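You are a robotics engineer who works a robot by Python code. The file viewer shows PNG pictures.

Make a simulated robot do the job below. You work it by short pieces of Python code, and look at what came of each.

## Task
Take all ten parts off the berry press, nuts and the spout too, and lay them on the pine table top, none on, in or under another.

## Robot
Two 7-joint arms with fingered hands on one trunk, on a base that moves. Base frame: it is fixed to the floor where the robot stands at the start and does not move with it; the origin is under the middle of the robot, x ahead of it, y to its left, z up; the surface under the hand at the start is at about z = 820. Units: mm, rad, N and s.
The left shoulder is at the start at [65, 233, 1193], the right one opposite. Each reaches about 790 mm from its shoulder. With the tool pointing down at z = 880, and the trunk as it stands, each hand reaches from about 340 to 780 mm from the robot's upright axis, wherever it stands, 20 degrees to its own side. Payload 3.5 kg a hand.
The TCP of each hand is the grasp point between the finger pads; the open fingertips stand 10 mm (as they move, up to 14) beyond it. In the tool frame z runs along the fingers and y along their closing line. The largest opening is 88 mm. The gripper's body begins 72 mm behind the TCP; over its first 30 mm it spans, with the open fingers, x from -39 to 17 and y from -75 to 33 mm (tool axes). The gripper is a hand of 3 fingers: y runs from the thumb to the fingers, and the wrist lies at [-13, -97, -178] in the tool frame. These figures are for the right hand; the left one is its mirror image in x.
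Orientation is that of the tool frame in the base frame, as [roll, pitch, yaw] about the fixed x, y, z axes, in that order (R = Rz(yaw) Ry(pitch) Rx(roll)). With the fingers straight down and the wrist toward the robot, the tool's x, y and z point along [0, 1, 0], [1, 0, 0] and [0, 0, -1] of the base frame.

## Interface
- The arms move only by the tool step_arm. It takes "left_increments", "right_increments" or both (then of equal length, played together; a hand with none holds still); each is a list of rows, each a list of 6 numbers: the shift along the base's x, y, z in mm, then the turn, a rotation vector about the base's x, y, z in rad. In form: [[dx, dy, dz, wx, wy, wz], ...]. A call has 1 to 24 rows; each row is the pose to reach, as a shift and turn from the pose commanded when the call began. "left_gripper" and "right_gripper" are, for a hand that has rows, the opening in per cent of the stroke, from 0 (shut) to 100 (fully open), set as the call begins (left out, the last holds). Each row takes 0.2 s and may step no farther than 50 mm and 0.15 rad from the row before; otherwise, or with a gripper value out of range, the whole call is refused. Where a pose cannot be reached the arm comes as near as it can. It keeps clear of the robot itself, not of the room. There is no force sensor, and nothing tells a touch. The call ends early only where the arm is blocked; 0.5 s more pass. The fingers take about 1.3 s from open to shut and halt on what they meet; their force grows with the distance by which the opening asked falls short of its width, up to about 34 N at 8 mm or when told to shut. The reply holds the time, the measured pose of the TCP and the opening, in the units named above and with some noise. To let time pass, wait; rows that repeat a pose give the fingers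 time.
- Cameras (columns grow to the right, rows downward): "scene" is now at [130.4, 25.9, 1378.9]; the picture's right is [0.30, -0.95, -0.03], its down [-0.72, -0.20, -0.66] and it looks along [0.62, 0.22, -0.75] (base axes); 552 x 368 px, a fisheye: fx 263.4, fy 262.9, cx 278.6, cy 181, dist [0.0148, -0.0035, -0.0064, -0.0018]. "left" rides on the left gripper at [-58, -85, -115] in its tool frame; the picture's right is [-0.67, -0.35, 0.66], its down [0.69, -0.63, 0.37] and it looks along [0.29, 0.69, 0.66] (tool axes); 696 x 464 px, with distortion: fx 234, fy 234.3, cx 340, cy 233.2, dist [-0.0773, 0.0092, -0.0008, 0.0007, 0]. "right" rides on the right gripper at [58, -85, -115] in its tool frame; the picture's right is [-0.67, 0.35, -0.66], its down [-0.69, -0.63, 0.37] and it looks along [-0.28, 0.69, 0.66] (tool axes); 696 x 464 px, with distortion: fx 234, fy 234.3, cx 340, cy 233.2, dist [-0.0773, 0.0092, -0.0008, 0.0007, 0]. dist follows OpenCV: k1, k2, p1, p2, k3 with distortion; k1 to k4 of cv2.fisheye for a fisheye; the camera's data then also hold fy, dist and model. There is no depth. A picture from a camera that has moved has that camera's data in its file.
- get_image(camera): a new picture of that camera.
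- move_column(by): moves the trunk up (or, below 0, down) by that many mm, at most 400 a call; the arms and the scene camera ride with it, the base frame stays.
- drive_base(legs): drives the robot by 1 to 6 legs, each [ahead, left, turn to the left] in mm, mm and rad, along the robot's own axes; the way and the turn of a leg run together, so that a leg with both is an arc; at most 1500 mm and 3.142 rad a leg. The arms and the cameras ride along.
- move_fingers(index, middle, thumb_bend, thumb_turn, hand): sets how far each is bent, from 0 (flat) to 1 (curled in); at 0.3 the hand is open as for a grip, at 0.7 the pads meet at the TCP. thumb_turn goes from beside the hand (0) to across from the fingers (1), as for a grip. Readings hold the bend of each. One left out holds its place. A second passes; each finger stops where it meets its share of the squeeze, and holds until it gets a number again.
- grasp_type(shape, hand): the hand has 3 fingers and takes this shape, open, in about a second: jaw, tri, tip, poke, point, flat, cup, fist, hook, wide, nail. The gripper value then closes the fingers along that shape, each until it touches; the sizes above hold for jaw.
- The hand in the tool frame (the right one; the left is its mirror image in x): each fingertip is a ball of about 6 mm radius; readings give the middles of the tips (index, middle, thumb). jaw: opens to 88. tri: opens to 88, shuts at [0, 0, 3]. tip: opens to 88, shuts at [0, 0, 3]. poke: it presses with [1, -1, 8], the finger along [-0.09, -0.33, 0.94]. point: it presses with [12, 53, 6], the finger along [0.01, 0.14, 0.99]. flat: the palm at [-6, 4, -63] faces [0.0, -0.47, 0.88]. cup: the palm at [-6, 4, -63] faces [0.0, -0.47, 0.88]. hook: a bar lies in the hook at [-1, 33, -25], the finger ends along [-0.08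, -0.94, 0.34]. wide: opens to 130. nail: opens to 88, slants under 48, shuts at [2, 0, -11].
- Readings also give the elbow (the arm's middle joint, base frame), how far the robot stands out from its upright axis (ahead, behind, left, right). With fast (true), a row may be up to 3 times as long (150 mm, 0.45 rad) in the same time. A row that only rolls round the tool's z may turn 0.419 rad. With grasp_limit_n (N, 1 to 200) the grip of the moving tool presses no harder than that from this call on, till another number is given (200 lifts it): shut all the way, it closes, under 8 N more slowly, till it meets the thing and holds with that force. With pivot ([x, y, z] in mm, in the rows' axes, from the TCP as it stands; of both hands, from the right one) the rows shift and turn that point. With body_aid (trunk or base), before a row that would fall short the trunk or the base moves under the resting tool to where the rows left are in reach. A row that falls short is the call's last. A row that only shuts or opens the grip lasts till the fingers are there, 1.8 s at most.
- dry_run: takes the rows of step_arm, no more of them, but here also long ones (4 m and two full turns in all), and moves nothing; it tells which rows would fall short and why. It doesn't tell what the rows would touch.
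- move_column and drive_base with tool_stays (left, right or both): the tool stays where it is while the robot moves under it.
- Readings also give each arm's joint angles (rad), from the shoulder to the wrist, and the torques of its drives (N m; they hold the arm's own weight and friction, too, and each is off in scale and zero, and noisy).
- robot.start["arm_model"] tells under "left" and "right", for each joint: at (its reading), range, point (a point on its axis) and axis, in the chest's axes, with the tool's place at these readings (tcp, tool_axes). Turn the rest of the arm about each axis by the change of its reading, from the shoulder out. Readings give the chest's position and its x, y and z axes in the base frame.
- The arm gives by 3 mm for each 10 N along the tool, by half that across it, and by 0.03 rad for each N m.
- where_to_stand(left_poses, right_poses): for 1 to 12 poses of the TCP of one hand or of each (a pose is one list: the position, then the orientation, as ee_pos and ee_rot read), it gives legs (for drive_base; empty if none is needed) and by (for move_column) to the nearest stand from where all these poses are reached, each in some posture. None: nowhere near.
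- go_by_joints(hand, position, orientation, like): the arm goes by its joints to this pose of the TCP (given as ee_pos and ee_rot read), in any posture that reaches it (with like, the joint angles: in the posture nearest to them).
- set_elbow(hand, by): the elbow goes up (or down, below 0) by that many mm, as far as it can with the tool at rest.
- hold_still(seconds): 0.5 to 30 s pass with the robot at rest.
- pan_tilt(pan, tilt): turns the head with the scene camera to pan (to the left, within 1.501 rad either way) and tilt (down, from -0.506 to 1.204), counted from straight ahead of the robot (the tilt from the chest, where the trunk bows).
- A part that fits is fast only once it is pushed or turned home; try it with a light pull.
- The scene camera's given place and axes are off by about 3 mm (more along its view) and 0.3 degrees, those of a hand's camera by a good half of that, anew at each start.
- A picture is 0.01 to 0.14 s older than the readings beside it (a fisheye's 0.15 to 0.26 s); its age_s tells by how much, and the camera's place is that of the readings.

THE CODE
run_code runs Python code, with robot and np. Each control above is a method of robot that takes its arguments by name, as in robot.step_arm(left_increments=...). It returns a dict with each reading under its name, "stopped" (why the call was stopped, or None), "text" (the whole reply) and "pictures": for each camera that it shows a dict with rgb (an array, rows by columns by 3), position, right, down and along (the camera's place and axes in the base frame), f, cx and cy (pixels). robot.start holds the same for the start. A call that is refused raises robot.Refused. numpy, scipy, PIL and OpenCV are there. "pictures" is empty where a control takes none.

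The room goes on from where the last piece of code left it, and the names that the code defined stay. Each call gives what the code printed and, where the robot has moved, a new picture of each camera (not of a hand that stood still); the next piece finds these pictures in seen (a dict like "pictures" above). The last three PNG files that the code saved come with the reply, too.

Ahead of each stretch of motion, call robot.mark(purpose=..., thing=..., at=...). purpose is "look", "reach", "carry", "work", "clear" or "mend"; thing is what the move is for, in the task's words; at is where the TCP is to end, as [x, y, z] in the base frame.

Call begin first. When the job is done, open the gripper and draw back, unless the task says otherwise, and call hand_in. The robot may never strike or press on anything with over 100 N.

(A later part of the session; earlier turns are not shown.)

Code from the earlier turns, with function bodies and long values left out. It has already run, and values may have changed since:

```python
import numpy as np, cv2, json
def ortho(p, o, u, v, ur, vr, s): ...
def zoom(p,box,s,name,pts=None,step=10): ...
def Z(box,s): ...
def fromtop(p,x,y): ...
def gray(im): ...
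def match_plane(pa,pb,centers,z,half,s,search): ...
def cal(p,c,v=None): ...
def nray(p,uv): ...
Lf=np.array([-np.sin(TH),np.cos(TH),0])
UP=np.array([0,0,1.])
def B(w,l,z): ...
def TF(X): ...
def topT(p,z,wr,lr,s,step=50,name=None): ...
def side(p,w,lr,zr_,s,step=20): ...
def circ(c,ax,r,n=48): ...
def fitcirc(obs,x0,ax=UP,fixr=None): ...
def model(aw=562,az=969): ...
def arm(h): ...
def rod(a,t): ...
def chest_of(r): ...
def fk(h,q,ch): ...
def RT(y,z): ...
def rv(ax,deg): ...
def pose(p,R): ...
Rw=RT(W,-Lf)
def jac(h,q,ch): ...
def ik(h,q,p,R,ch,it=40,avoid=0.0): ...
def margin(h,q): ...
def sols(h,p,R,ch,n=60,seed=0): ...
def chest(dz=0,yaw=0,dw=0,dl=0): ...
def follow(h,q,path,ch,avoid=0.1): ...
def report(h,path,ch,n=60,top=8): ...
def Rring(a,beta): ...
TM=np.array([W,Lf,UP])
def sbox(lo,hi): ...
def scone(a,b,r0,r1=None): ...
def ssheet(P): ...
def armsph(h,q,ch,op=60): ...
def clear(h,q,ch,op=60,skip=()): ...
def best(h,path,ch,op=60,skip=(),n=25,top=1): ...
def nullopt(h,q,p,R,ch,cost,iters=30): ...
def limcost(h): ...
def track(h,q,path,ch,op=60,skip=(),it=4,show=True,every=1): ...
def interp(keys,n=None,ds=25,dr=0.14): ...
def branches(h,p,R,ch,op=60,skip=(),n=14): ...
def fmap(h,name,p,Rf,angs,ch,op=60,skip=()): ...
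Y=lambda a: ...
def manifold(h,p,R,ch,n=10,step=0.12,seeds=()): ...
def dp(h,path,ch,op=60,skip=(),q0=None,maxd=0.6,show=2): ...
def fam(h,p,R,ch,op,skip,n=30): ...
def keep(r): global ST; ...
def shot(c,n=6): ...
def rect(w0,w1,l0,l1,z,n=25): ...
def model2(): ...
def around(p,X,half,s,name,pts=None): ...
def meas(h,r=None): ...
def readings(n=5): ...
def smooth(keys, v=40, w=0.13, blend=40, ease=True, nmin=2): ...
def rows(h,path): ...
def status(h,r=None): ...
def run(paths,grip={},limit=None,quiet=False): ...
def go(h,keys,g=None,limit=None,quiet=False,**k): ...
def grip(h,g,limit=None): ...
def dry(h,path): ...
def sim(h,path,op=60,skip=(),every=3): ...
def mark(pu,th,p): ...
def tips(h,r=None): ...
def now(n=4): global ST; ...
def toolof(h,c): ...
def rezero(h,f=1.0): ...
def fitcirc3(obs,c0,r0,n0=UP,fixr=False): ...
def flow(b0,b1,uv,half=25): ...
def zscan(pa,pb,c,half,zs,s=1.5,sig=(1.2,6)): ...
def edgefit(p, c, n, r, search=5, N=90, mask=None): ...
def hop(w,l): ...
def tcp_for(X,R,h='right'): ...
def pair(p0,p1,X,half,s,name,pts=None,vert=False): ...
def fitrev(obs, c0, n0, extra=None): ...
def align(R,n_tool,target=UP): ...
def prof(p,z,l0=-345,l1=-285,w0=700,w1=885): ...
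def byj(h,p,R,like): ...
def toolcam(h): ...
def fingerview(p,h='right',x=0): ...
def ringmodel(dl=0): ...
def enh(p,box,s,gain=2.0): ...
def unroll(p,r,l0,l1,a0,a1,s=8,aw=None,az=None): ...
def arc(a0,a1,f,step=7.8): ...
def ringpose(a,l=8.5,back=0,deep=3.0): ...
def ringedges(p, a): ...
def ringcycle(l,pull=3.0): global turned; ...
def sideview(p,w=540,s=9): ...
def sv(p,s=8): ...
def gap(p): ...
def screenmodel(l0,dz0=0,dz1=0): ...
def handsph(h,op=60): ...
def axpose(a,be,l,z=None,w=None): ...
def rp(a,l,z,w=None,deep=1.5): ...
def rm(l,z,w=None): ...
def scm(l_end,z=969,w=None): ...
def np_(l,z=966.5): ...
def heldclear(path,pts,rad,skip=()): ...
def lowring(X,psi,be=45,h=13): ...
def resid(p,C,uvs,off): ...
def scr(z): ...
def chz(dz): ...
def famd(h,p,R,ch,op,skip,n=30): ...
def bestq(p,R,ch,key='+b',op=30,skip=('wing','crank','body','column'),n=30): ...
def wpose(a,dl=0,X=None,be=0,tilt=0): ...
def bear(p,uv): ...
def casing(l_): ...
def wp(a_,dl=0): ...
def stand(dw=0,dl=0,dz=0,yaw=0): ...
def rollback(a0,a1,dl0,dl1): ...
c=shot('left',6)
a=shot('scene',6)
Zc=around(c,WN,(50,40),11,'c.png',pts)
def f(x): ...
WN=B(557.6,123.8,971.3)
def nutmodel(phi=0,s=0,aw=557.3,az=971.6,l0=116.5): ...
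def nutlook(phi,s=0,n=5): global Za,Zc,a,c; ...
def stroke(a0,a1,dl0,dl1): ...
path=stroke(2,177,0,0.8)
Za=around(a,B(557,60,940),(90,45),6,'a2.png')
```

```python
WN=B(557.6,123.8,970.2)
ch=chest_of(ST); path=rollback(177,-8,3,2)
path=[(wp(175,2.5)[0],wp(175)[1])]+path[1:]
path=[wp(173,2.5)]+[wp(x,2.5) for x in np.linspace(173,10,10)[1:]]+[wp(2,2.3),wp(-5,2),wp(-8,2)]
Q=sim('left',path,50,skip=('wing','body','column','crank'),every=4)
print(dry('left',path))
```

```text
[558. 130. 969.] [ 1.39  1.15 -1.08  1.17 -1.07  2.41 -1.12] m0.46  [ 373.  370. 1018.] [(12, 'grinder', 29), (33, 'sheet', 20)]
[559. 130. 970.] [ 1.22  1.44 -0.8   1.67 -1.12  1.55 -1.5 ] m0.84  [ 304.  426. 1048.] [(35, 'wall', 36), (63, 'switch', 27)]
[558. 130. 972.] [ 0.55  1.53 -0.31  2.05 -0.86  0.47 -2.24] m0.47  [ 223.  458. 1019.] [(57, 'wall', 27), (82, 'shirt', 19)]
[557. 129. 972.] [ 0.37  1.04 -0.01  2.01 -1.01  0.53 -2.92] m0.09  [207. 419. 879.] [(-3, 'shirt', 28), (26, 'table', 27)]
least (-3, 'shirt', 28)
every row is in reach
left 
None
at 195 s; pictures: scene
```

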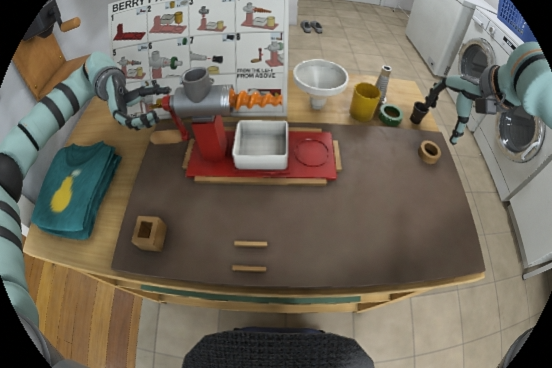

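```python
path=[wp(173,2.5)]+[wp(x,2.5) for x in np.linspace(173,12,9)[1:]]+[wp(4,2.3),wp(-2,2),wp(-4,2)]
mark('reach','wing nut',wp(-4,2)[0])
run({'left':path})
mark('work','wing nut',wp(177,3)[0])
grip('left',0,12); nutlook(115,1)
```

```text
left t 198.1 at [557.8 130.3 973. ] off [0.3 1.2 1.3] rot off [-0.4 -0.2  0.2] grip 49.0 q [ 0.37  1.1  -0.03  2.04 -1.    0.49 -2.8 ] elbow [203. 430. 894.] chest z 1041.0
left t 199.6 at [558.1 130.3 972.8] off [0.6 1.2 1.1] rot off [-0.5 -0.1  0.2] grip 20.7 q [ 0.37  1.1  -0.03  2.04 -1.    0.49 -2.8 ] elbow [205. 429. 896.] chest z 1041.0
[[-6.6, 10.3, 3.8], [10.0, 22.9, 3.4], [-0.1, -21.0, 3.8]] [[10.6, 126.6, 8.5], [24.3, 126.9, -7.1], [-20.2, 126.4, -0.2]] [9.6, 8.09, 4.6, 1.54, 0.16, -0.08, -0.01]
c.png box (302, 237, 402, 317) scale 10
a.png box (115, 76, 211, 148) scale 10
at 200 s; pictures: scene, left, c.png, a.png
```

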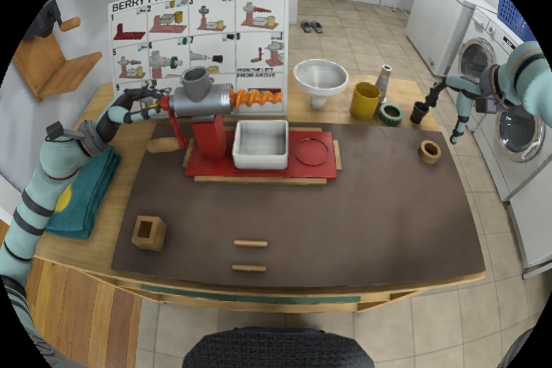

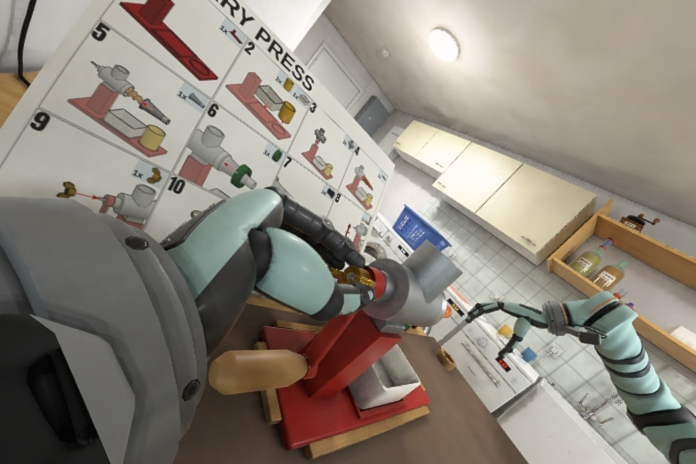

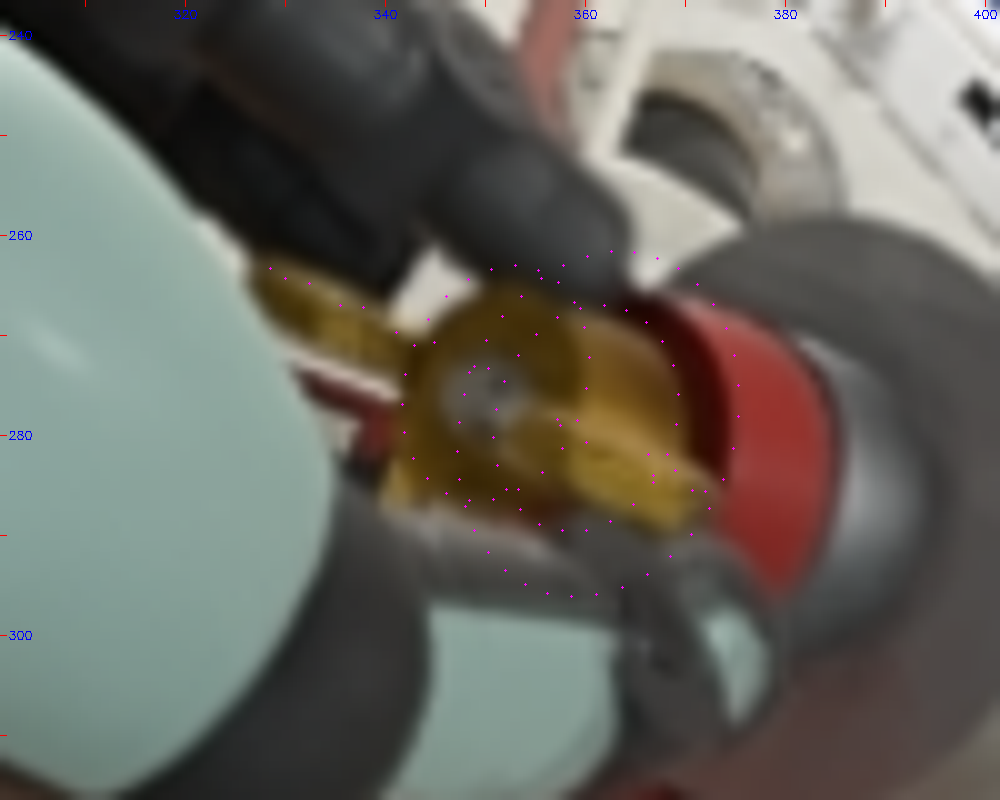

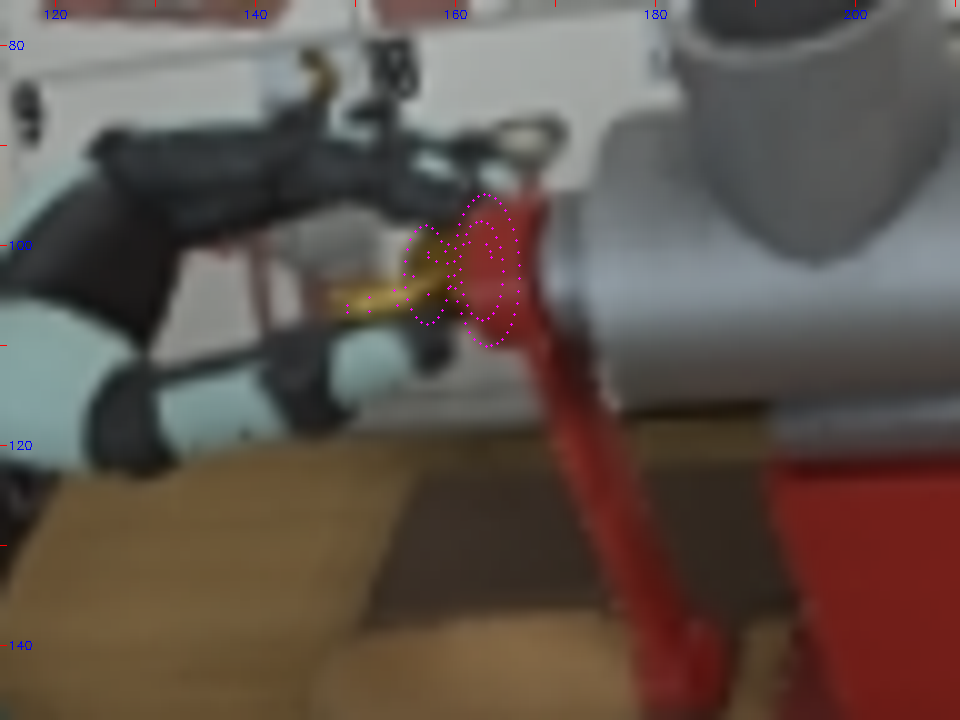

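```python
run({'left':stroke(-4,177,2,2.3)}); nutlook(300,2)
```

```text
left t 203.7 at [558.5 130.5 968.6] off [ 0.9  1.1 -0.1] rot off [ 0.4 -0.2 -0.1] grip 11.2 q [ 1.38  1.15 -1.09  1.17 -1.04  2.41 -1.07] elbow [ 370.  372. 1016.] chest z 1043.1
[[-6.0, 5.1, 3.7], [8.5, 14.0, 1.5], [1.4, -10.5, 1.7]] [[-3.5, 126.8, -9.3], [-13.2, 128.9, 4.7], [11.6, 128.7, -1.0]] [20.2, 7.14, 5.6, -0.27, 0.79, 1.01, -0.16]
c.png box (304, 234, 404, 314) scale 10
a.png box (115, 78, 211, 150) scale 10
at 204 s; pictures: scene, left, c.png, a.png
```

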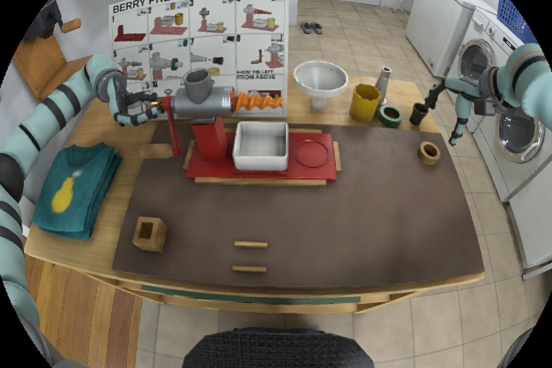

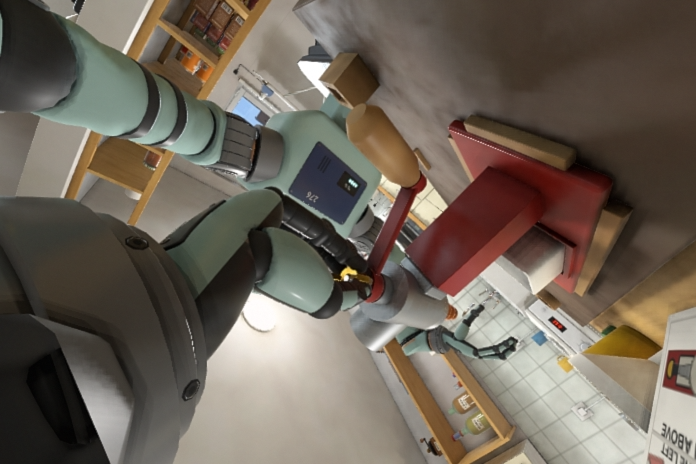

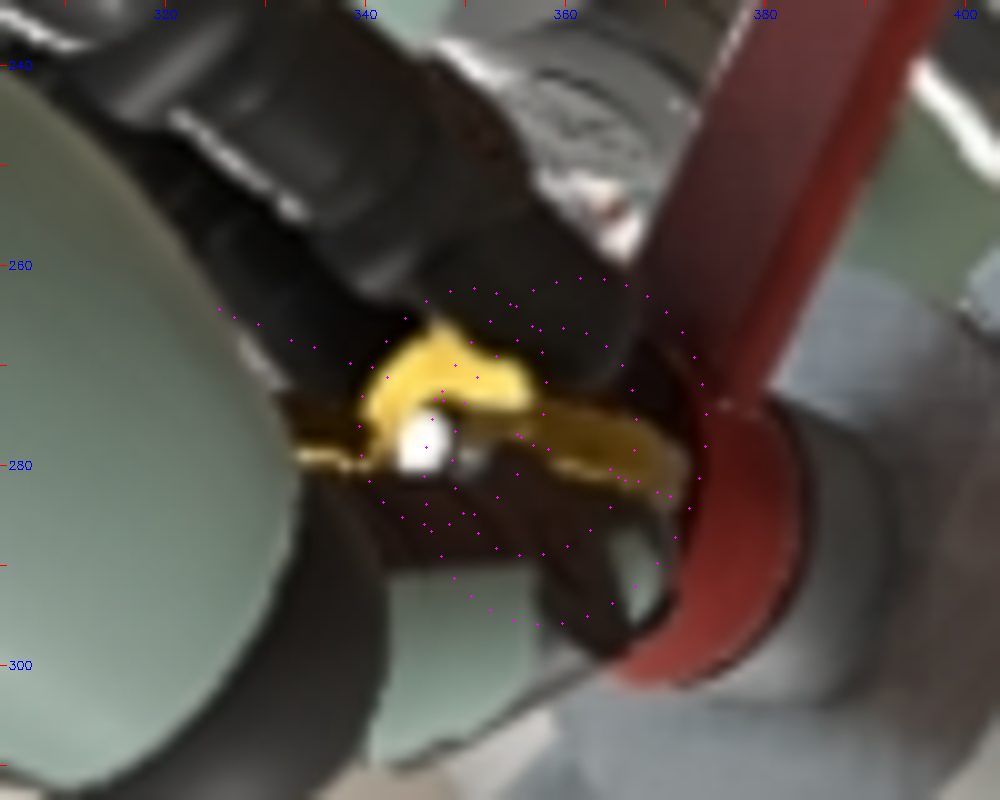

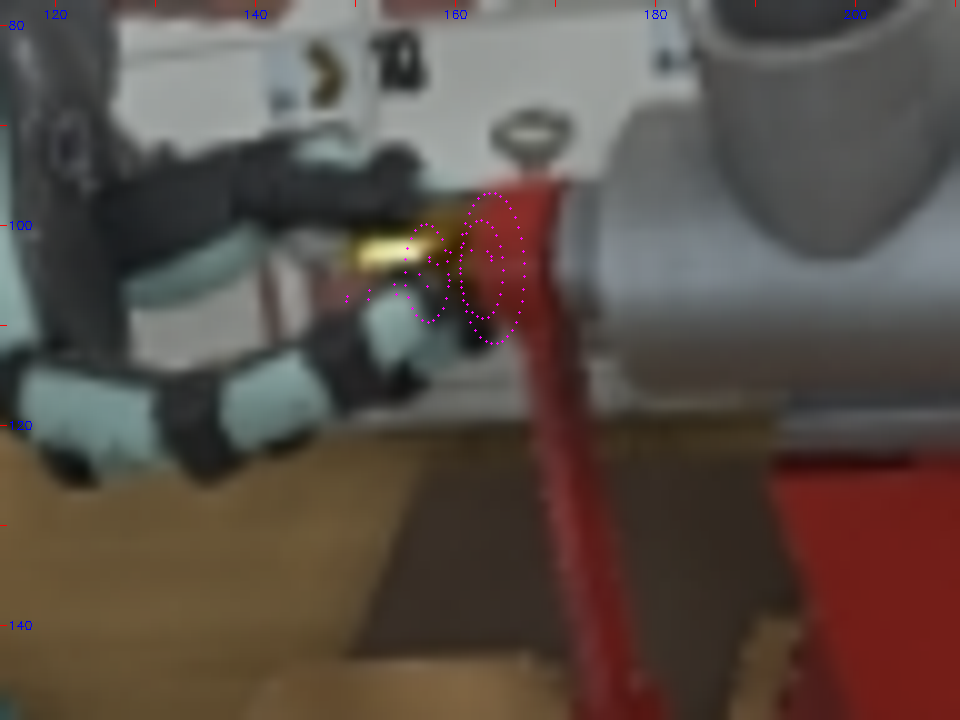

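```python
grip('left',56); nutlook(290,2,8)
Za=around(a,B(557,60,960),(80,25),7,'a2.png')
```

```text
left t 205.2 at [558.2 130.8 969.1] off [0.5 1.4 0.4] rot off [ 0.3 -0.4  0. ] grip 49.7 q [ 1.38  1.15 -1.09  1.17 -1.04  2.41 -1.07] elbow [ 370.  372. 1016.] chest z 1044.4
[[-4.5, 30.6, 3.1], [8.9, 31.8, 3.5], [0.4, -31.1, 3.7]] [[-29.4, 127.7, -8.8], [-31.4, 127.2, 4.5], [31.9, 127.1, -0.3]] [18.06, 6.64, 4.59, -0.15, 0.39, 0.41, -0.01]
c.png box (305, 234, 405, 314) scale 10
a.png box (116, 77, 212, 149) scale 10
a2.png box (118, 82, 278, 132) scale 7
at 205 s; pictures: scene, left, c.png, a.png, a2.png
```

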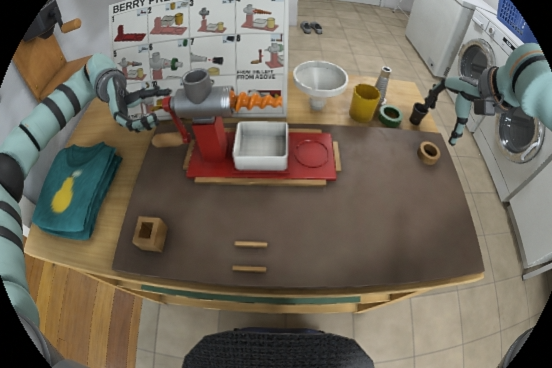

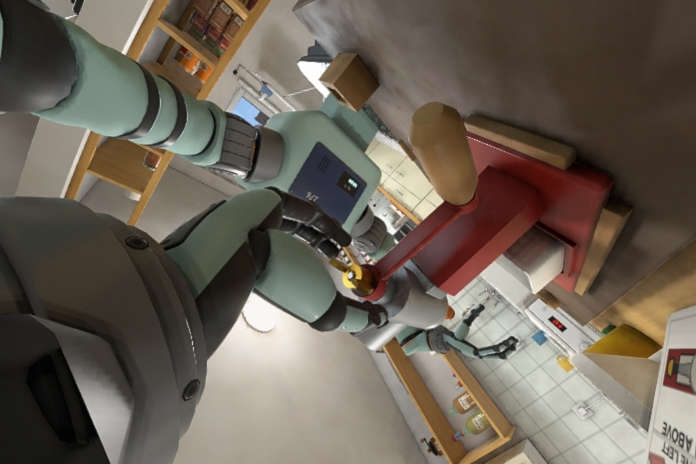

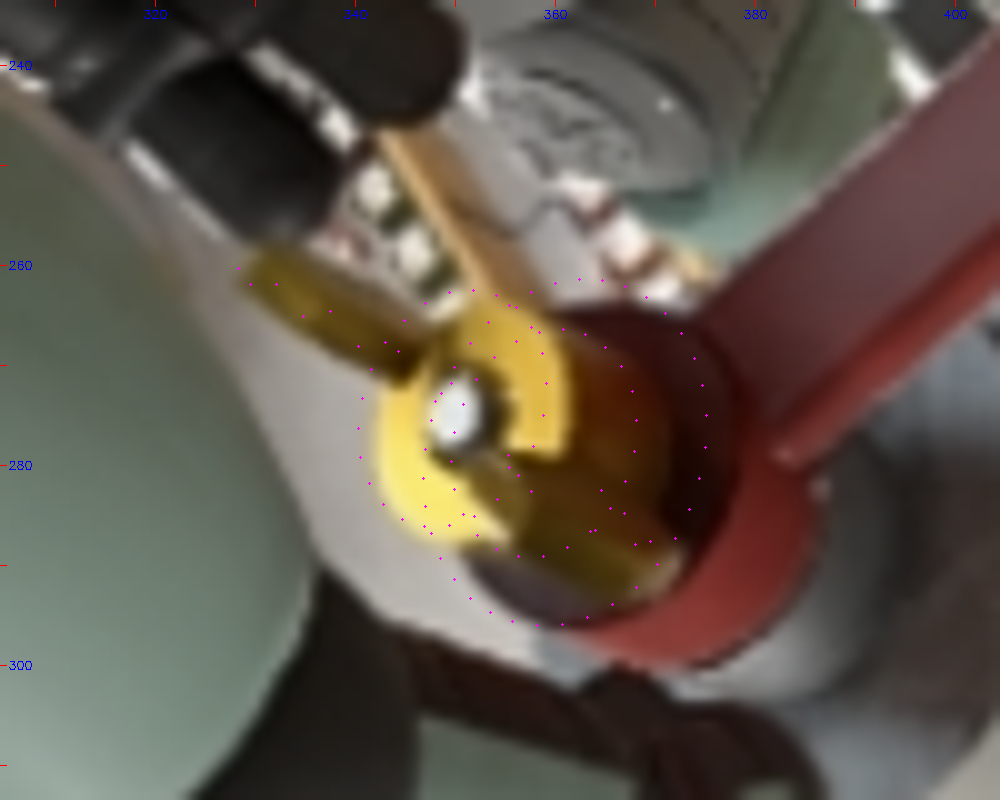

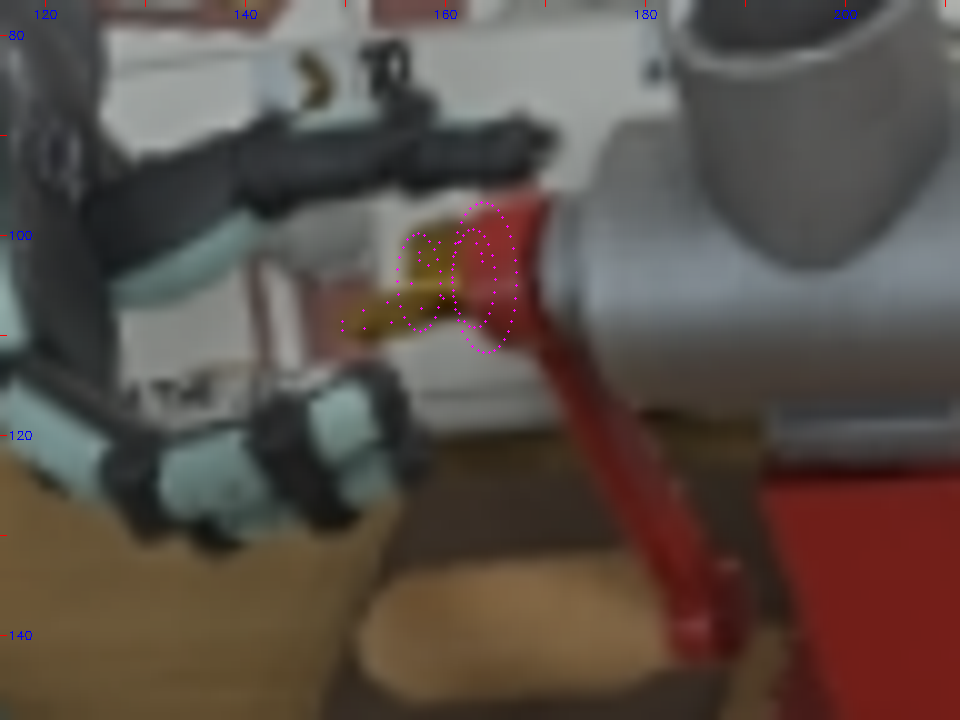

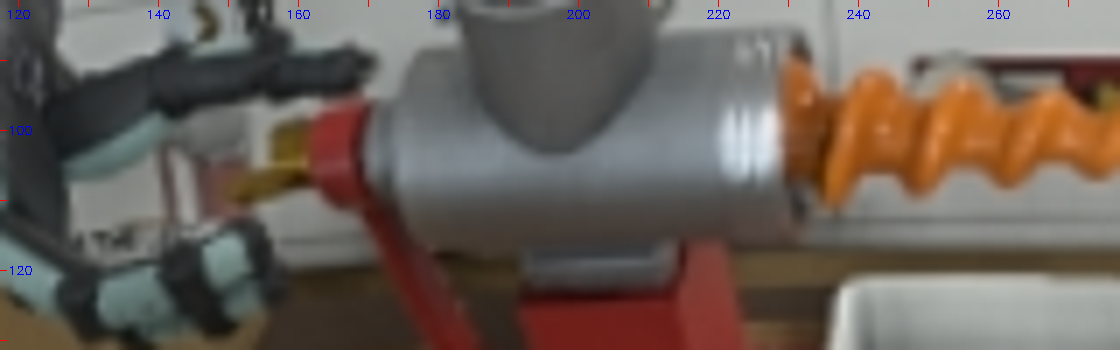

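```python
XO=0.5
def wp(a_,dl=0):
    R_=rv(Lf,a_)@Rw; return WN+Lf*dl-R_@np.array([-XO,0,3.3]),R_
def back(a0,d0,d1,a1=-4):
    return [wp(a0-4,d1)]+[wp(x,d1) for x in np.linspace(a0-4,a1+16,10)[1:]]+[wp(a1+8,d1),wp(a1+2,d1),wp(a1,d1)]
mark('reach','wing nut',wp(-4,1.5)[0])
run({'left':back(177,2.3,1.3)})
mark('work','wing nut',wp(190,3)[0])
grip('left',0,12); nutlook(110,1.5)
ch=chest_of(ST); Q=sim('left',stroke(-4,190,1.3,2),20,skip=('wing','body','column','crank'),every=30)
```

```text
left t 208.1 at [556.3 128.7 969.7] off [-1.3  0.3 -0. ] rot off [-0.1  0.   0.2] grip 49.8 q [ 0.37  1.1  -0.03  2.04 -1.01  0.49 -2.8 ] elbow [202. 428. 895.] chest z 1042.0
left t 209.6 at [556.8 128.6 969.5] off [-0.9  0.2 -0.2] rot off [-0.2  0.   0.2] grip 19.4 q [ 0.37  1.1  -0.03  2.04 -1.01  0.49 -2.79] elbow [202. 428. 895.] chest z 1042.0
[[-5.3, 11.5, 3.3], [7.9, 20.2, 2.7], [0.6, -20.3, 3.1]] [[10.6, 125.3, 4.0], [20.2, 125.9, -8.6], [-20.7, 125.4, -4.1]] [9.5, 8.03, 4.64, 1.75, 0.19, -0.12, -0.01]
c.png box (304, 234, 404, 314) scale 10
a.png box (115, 75, 211, 147) scale 10
[558. 128. 970.] [ 0.38  1.15 -0.06  2.03 -1.02  0.48 -2.71] m0.29  [208. 434. 906.] [(15, 'shirt', 28), (47, 'table', 27)]
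[558. 129. 971.] [ 1.38  1.12 -1.14  1.13 -0.94  2.47 -0.94] m0.40  [ 377.  365. 1010.] [(10, 'grinder', 29), (32, 'sheet', 30)]
least (9, 'grinder', 29)
at 210 s; pictures: scene, left, c.png, a.png
```

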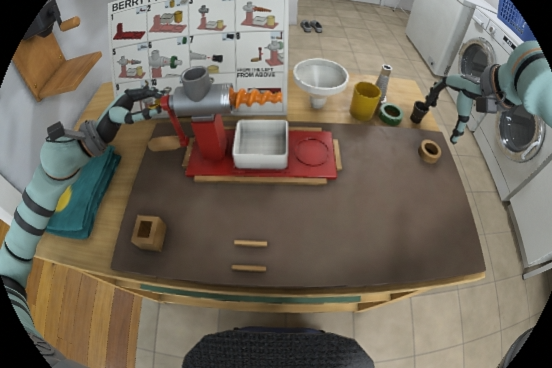

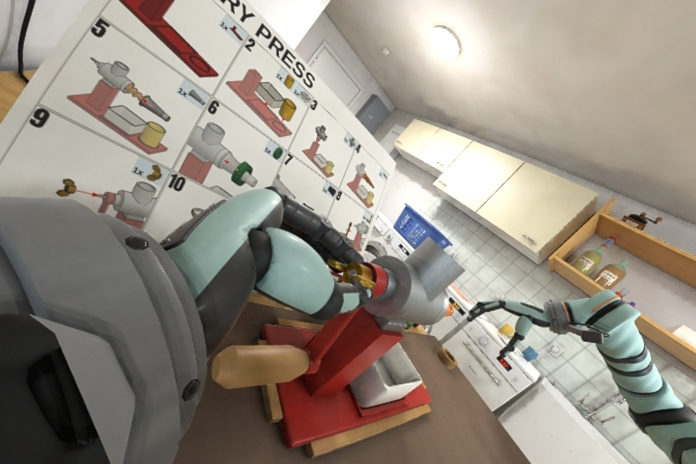

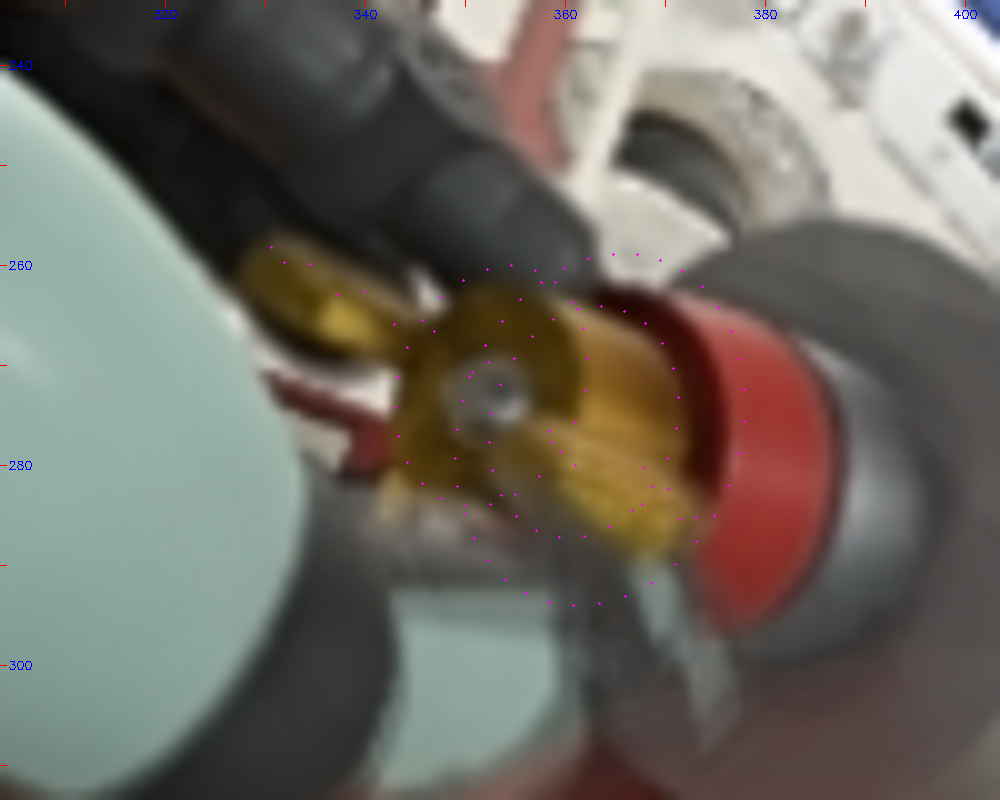

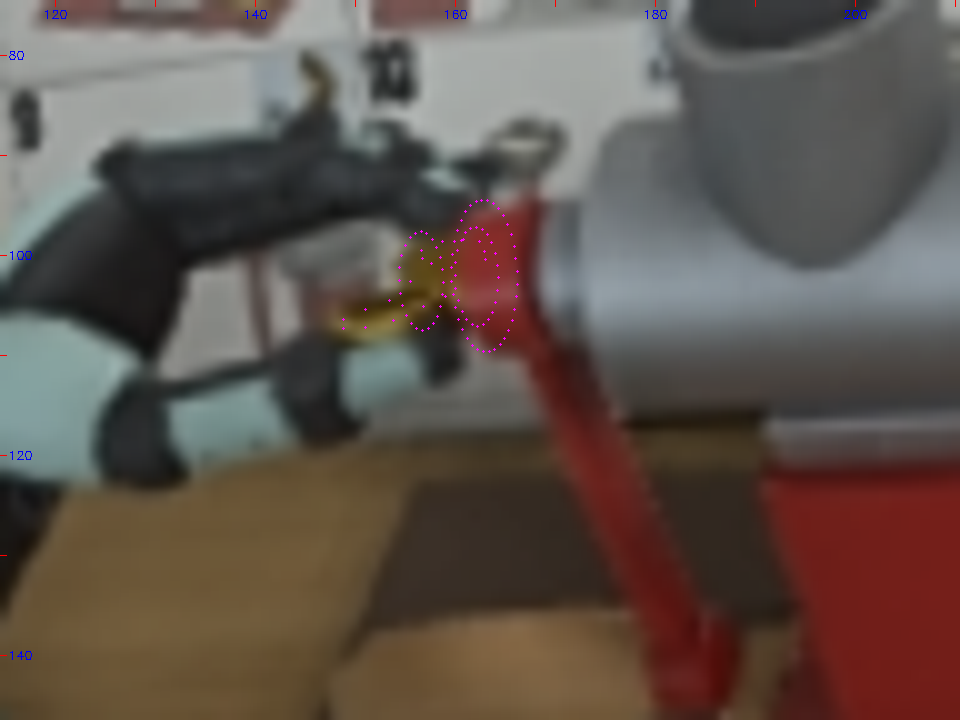

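```python
def stroke2(a0,a1,d0,d1,pull=0):
    P=stroke(a0,a1,d0,d1)
    if pull: P[-2]=wp(a1-4,d1+pull*.4); P[-1]=wp(a1,d1+pull)
    return P
run({'left':stroke2(-4,188,1.3,1.8,2.5)}); nutlook(320,2.5)
```

```text
left t 213.7 at [556.9 130.2 970.9] off [-0.8 -1.2  0.2] rot off [ 0.4 -0.1 -0.1] grip 16.0 q [ 1.38  1.13 -1.11  1.15 -0.96  2.45 -0.94] elbow [ 372.  370. 1009.] chest z 1041.3
[[-5.3, 8.0, 3.1], [9.8, 16.0, 3.2], [0.8, -11.8, 2.7]] [[-9.1, 127.1, -4.9], [-14.9, 126.9, 11.2], [11.4, 127.5, -1.6]] [17.97, 7.32, 4.9, -0.96, 0.61, 0.89, -0.03]
c.png box (308, 232, 408, 312) scale 10
a.png box (114, 76, 210, 148) scale 10
at 214 s; pictures: scene, left, c.png, a.png
```

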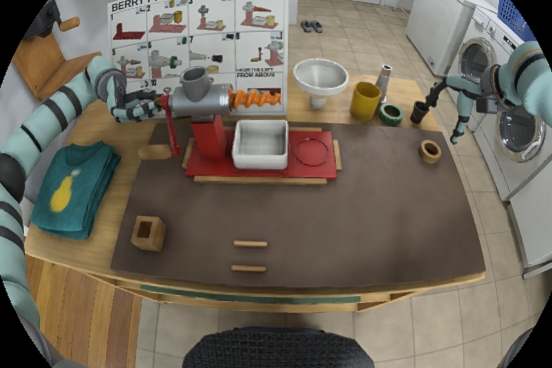

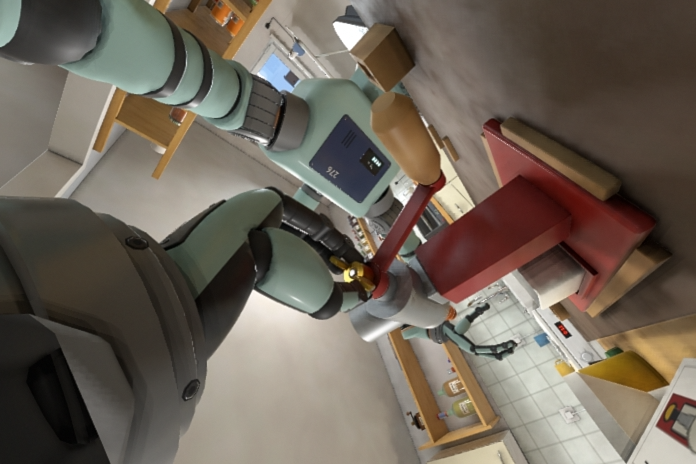

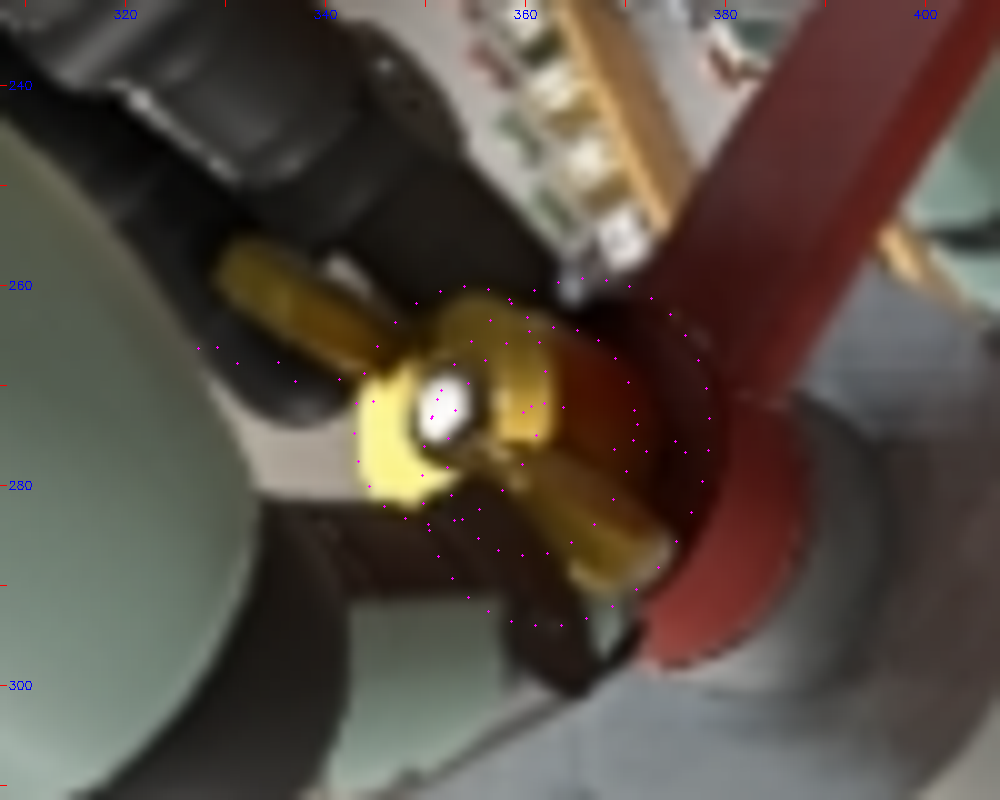

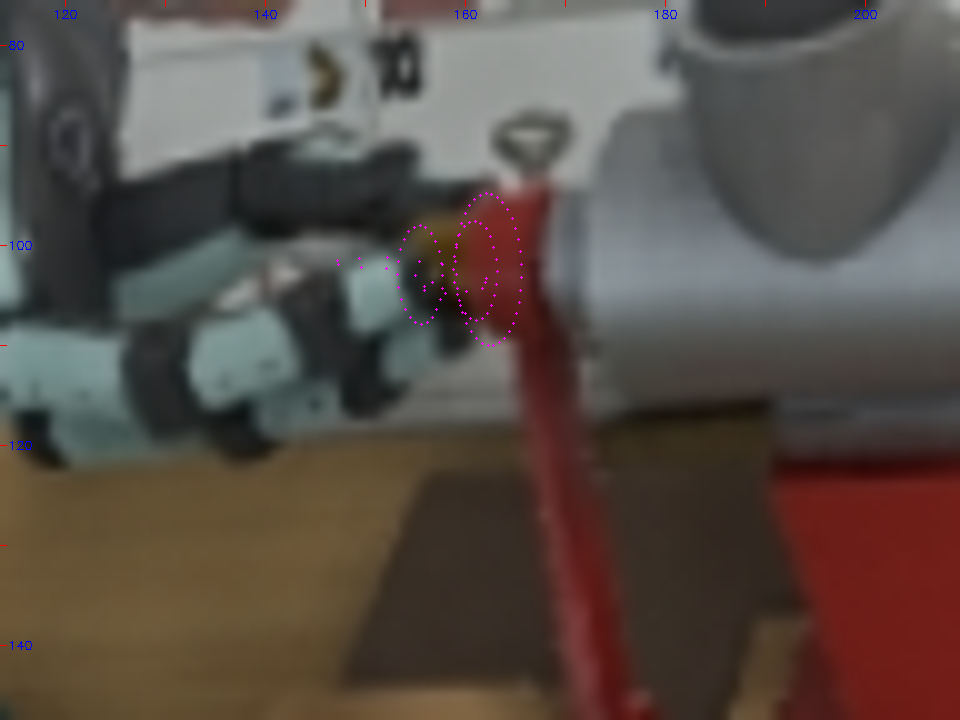

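```python
grip('left',56); nutlook(270,2.2,8)
```

```text
left t 215.2 at [557.  131.2 970.6] off [-0.7 -0.2 -0.1] rot off [ 0.4  0.1 -0.1] grip 48.4 q [ 1.37  1.14 -1.11  1.15 -0.96  2.45 -0.94] elbow [ 373.  370. 1013.] chest z 1040.7
[[-6.1, 29.9, 2.6], [8.8, 30.1, 3.1], [0.5, -32.8, 1.9]] [[-30.8, 128.7, -2.9], [-28.9, 128.1, 11.9], [32.2, 129.3, -5.1]] [18.41, 6.57, 4.56, -0.18, 0.39, 0.45, 0.0]
c.png box (310, 233, 410, 313) scale 10
a.png box (114, 76, 210, 148) scale 10
at 215 s; pictures: scene, left, c.png, a.png
```

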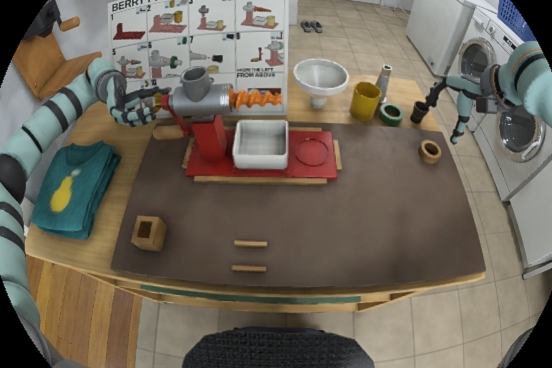

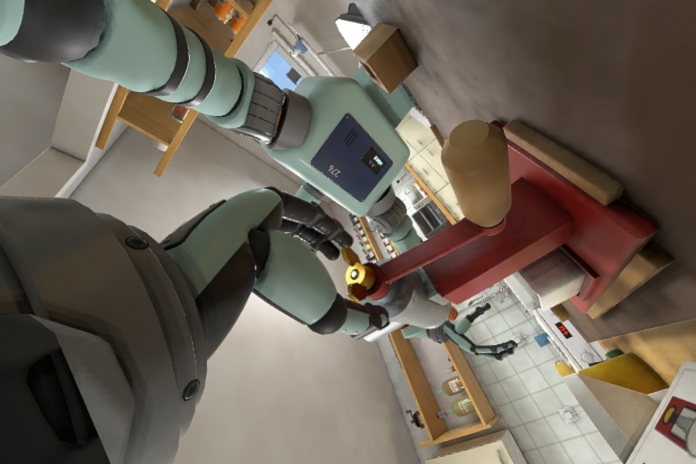

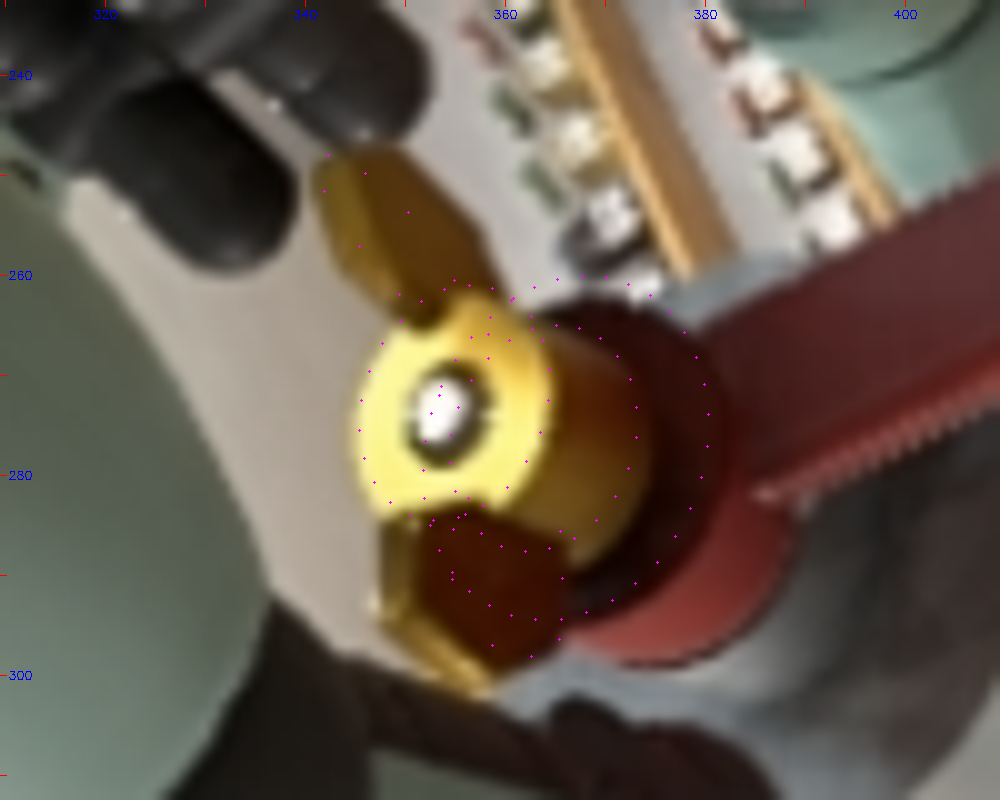

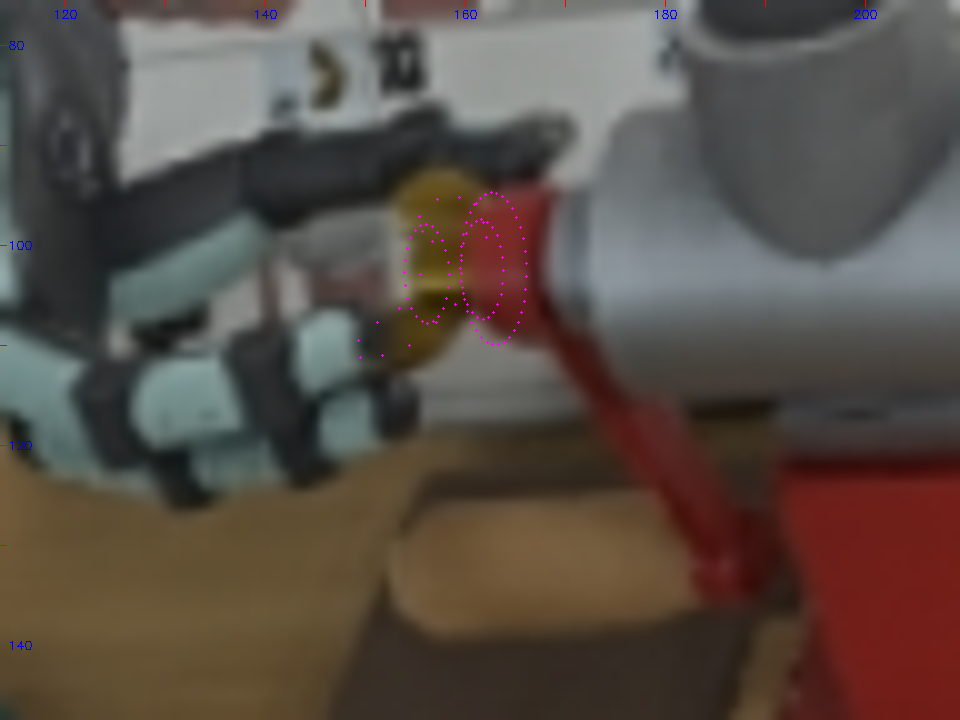

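```python
def back(a0,d1,a1=-4):
    n=int(np.ceil((a0-a1-20)/20))
    return [wp(a0-4,d1)]+[wp(x,d1) for x in np.linspace(a0-4,a1+16,n+1)[1:]]+[wp(a1+8,d1),wp(a1+2,d1),wp(a1,d1)]
mark('reach','wing nut',wp(48,1.8)[0])
run({'left':back(188,1.8,48)})
mark('work','wing nut',wp(188,4)[0])
grip('left',0,12); print(ST['left_fingertips'])
run({'left':stroke2(48,188,1.8,2.2,2.5)}); nutlook(220,2.5)
```

```text
left t 217.5 at [556.1 129.8 971.7] off [-1.2  0.9  1.8] rot off [ 0.1 -0.1  0.1] grip 48.7 q [ 0.76  1.61 -0.48  2.01 -0.96  0.7  -1.91] elbow [ 235.  454. 1048.] chest z 1041.9
left t 219.6 at [556.1 129.5 971.4] off [-1.1  0.6  1.5] rot off [ 0.1 -0.1 -0.1] grip 10.3 q [ 0.76  1.61 -0.48  2.01 -0.96  0.7  -1.91] elbow [ 235.  454. 1048.] chest z 1041.9
[[-4.5, 10.9, 3.7], [10.8, 8.0, 2.9], [-0.1, -12.1, 1.4]]
left t 222.5 at [557.9 130.5 971.2] off [ 0.3 -1.3  0.5] rot off [ 0.4  0.3 -0.1] grip 9.0 q [ 1.36  1.13 -1.1   1.14 -0.96  2.46 -0.94] elbow [ 374.  368. 1013.] chest z 1044.3
[[-6.0, 11.2, 3.5], [8.9, 6.7, 3.1], [-0.1, -12.1, 1.4]] [[-11.3, 127.1, -4.7], [-4.7, 127.4, 9.4], [12.6, 129.1, -2.3]] [18.2, 7.72, 5.11, -0.71, 0.7, 1.04, -0.06]
c.png box (310, 231, 410, 311) scale 10
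a.png box (115, 77, 211, 149) scale 10
at 223 s; pictures: scene, left, c.png, a.png
```

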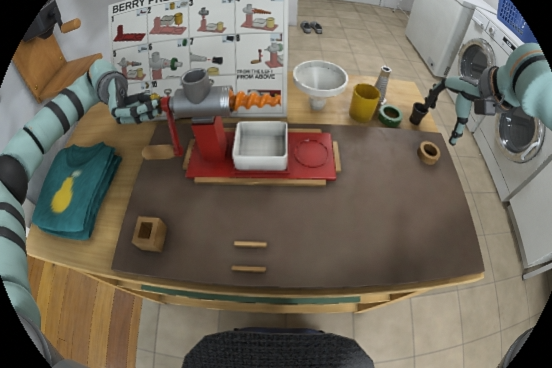

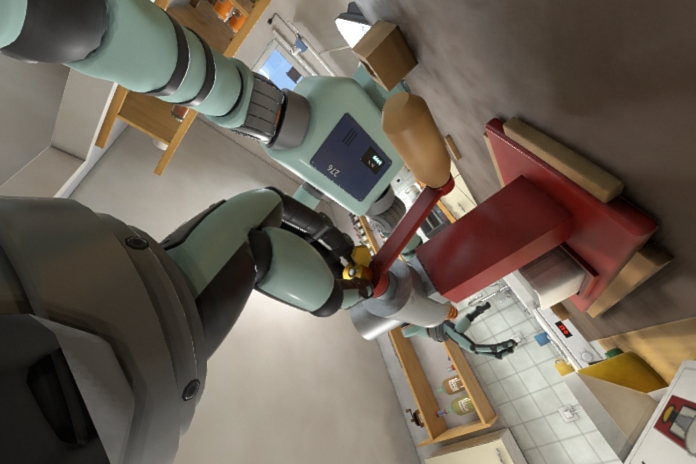

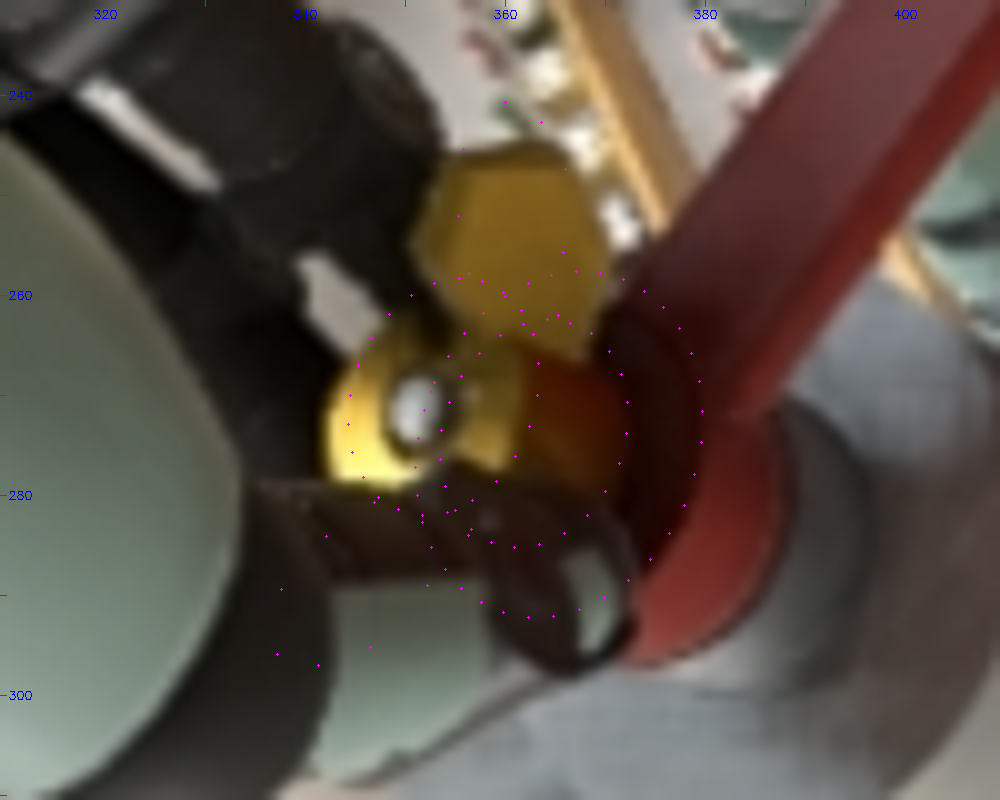

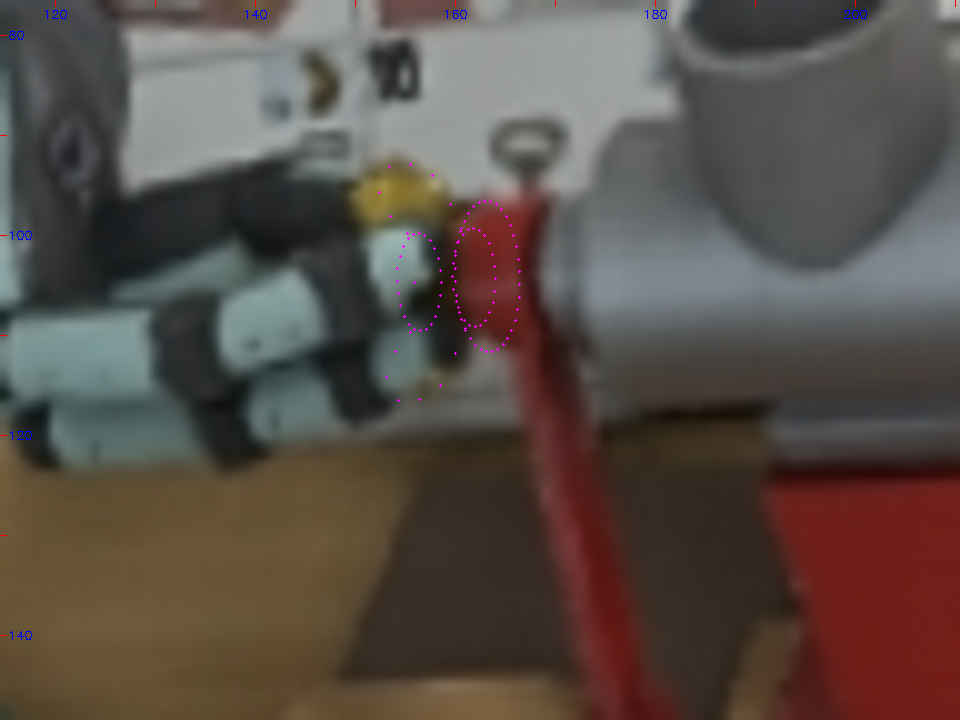

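```python
def cycle(a_from,d1,a0=-4,a1=188,pull=2.5,adv=0.6):
    mark('reach','wing nut',wp(a0,d1)[0])
    grip('left',56)
    run({'left':back(a_from,d1,a0)},quiet=True)
    mark('work','wing nut',wp(a1,d1+adv+pull)[0])
    grip('left',0,12); print(ST['left_fingertips'])
    run({'left':stroke2(a0,a1,d1,d1+adv,pull)})
cycle(188,1.8); nutlook(190,3)
```

```text
left t 224.1 at [557.7 133.1 971.4] off [0.  1.3 0.7] rot off [ 0.2  0.1 -0.1] grip 47.4 q [ 1.36  1.13 -1.1   1.14 -0.97  2.46 -0.95] elbow [ 372.  368. 1013.] chest z 1044.3
left t 229.3 at [557.4 130.1 970.7] off [-0.2  1.2  1. ] rot off [-0.3 -0.   0.3] grip 6.8 q [ 0.37  1.1  -0.04  2.03 -1.    0.49 -2.81] elbow [203. 429. 895.] chest z 1044.0
[[-5.8, 9.9, 3.7], [9.1, 8.1, 3.6], [1.1, -11.7, 2.8]]
left t 233.0 at [557.9 130.5 971.5] off [ 0.3 -1.5  0.8] rot off [ 0.4  0.1 -0.1] grip 7.9 q [ 1.38  1.13 -1.12  1.15 -0.95  2.45 -0.95] elbow [ 372.  371. 1009.] chest z 1043.3
[[-5.8, 9.9, 3.7], [9.1, 8.1, 3.6], [0.7, -13.0, 2.5]] [[-10.0, 126.9, -4.5], [-6.1, 126.9, 10.0], [13.6, 128.0, -1.3]] [18.65, 7.4, 5.13, -0.72, 0.72, 0.88, 0.03]
c.png box (309, 233, 409, 313) scale 10
a.png box (114, 77, 210, 149) scale 10
at 233 s; pictures: scene, c.png, a.png
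```

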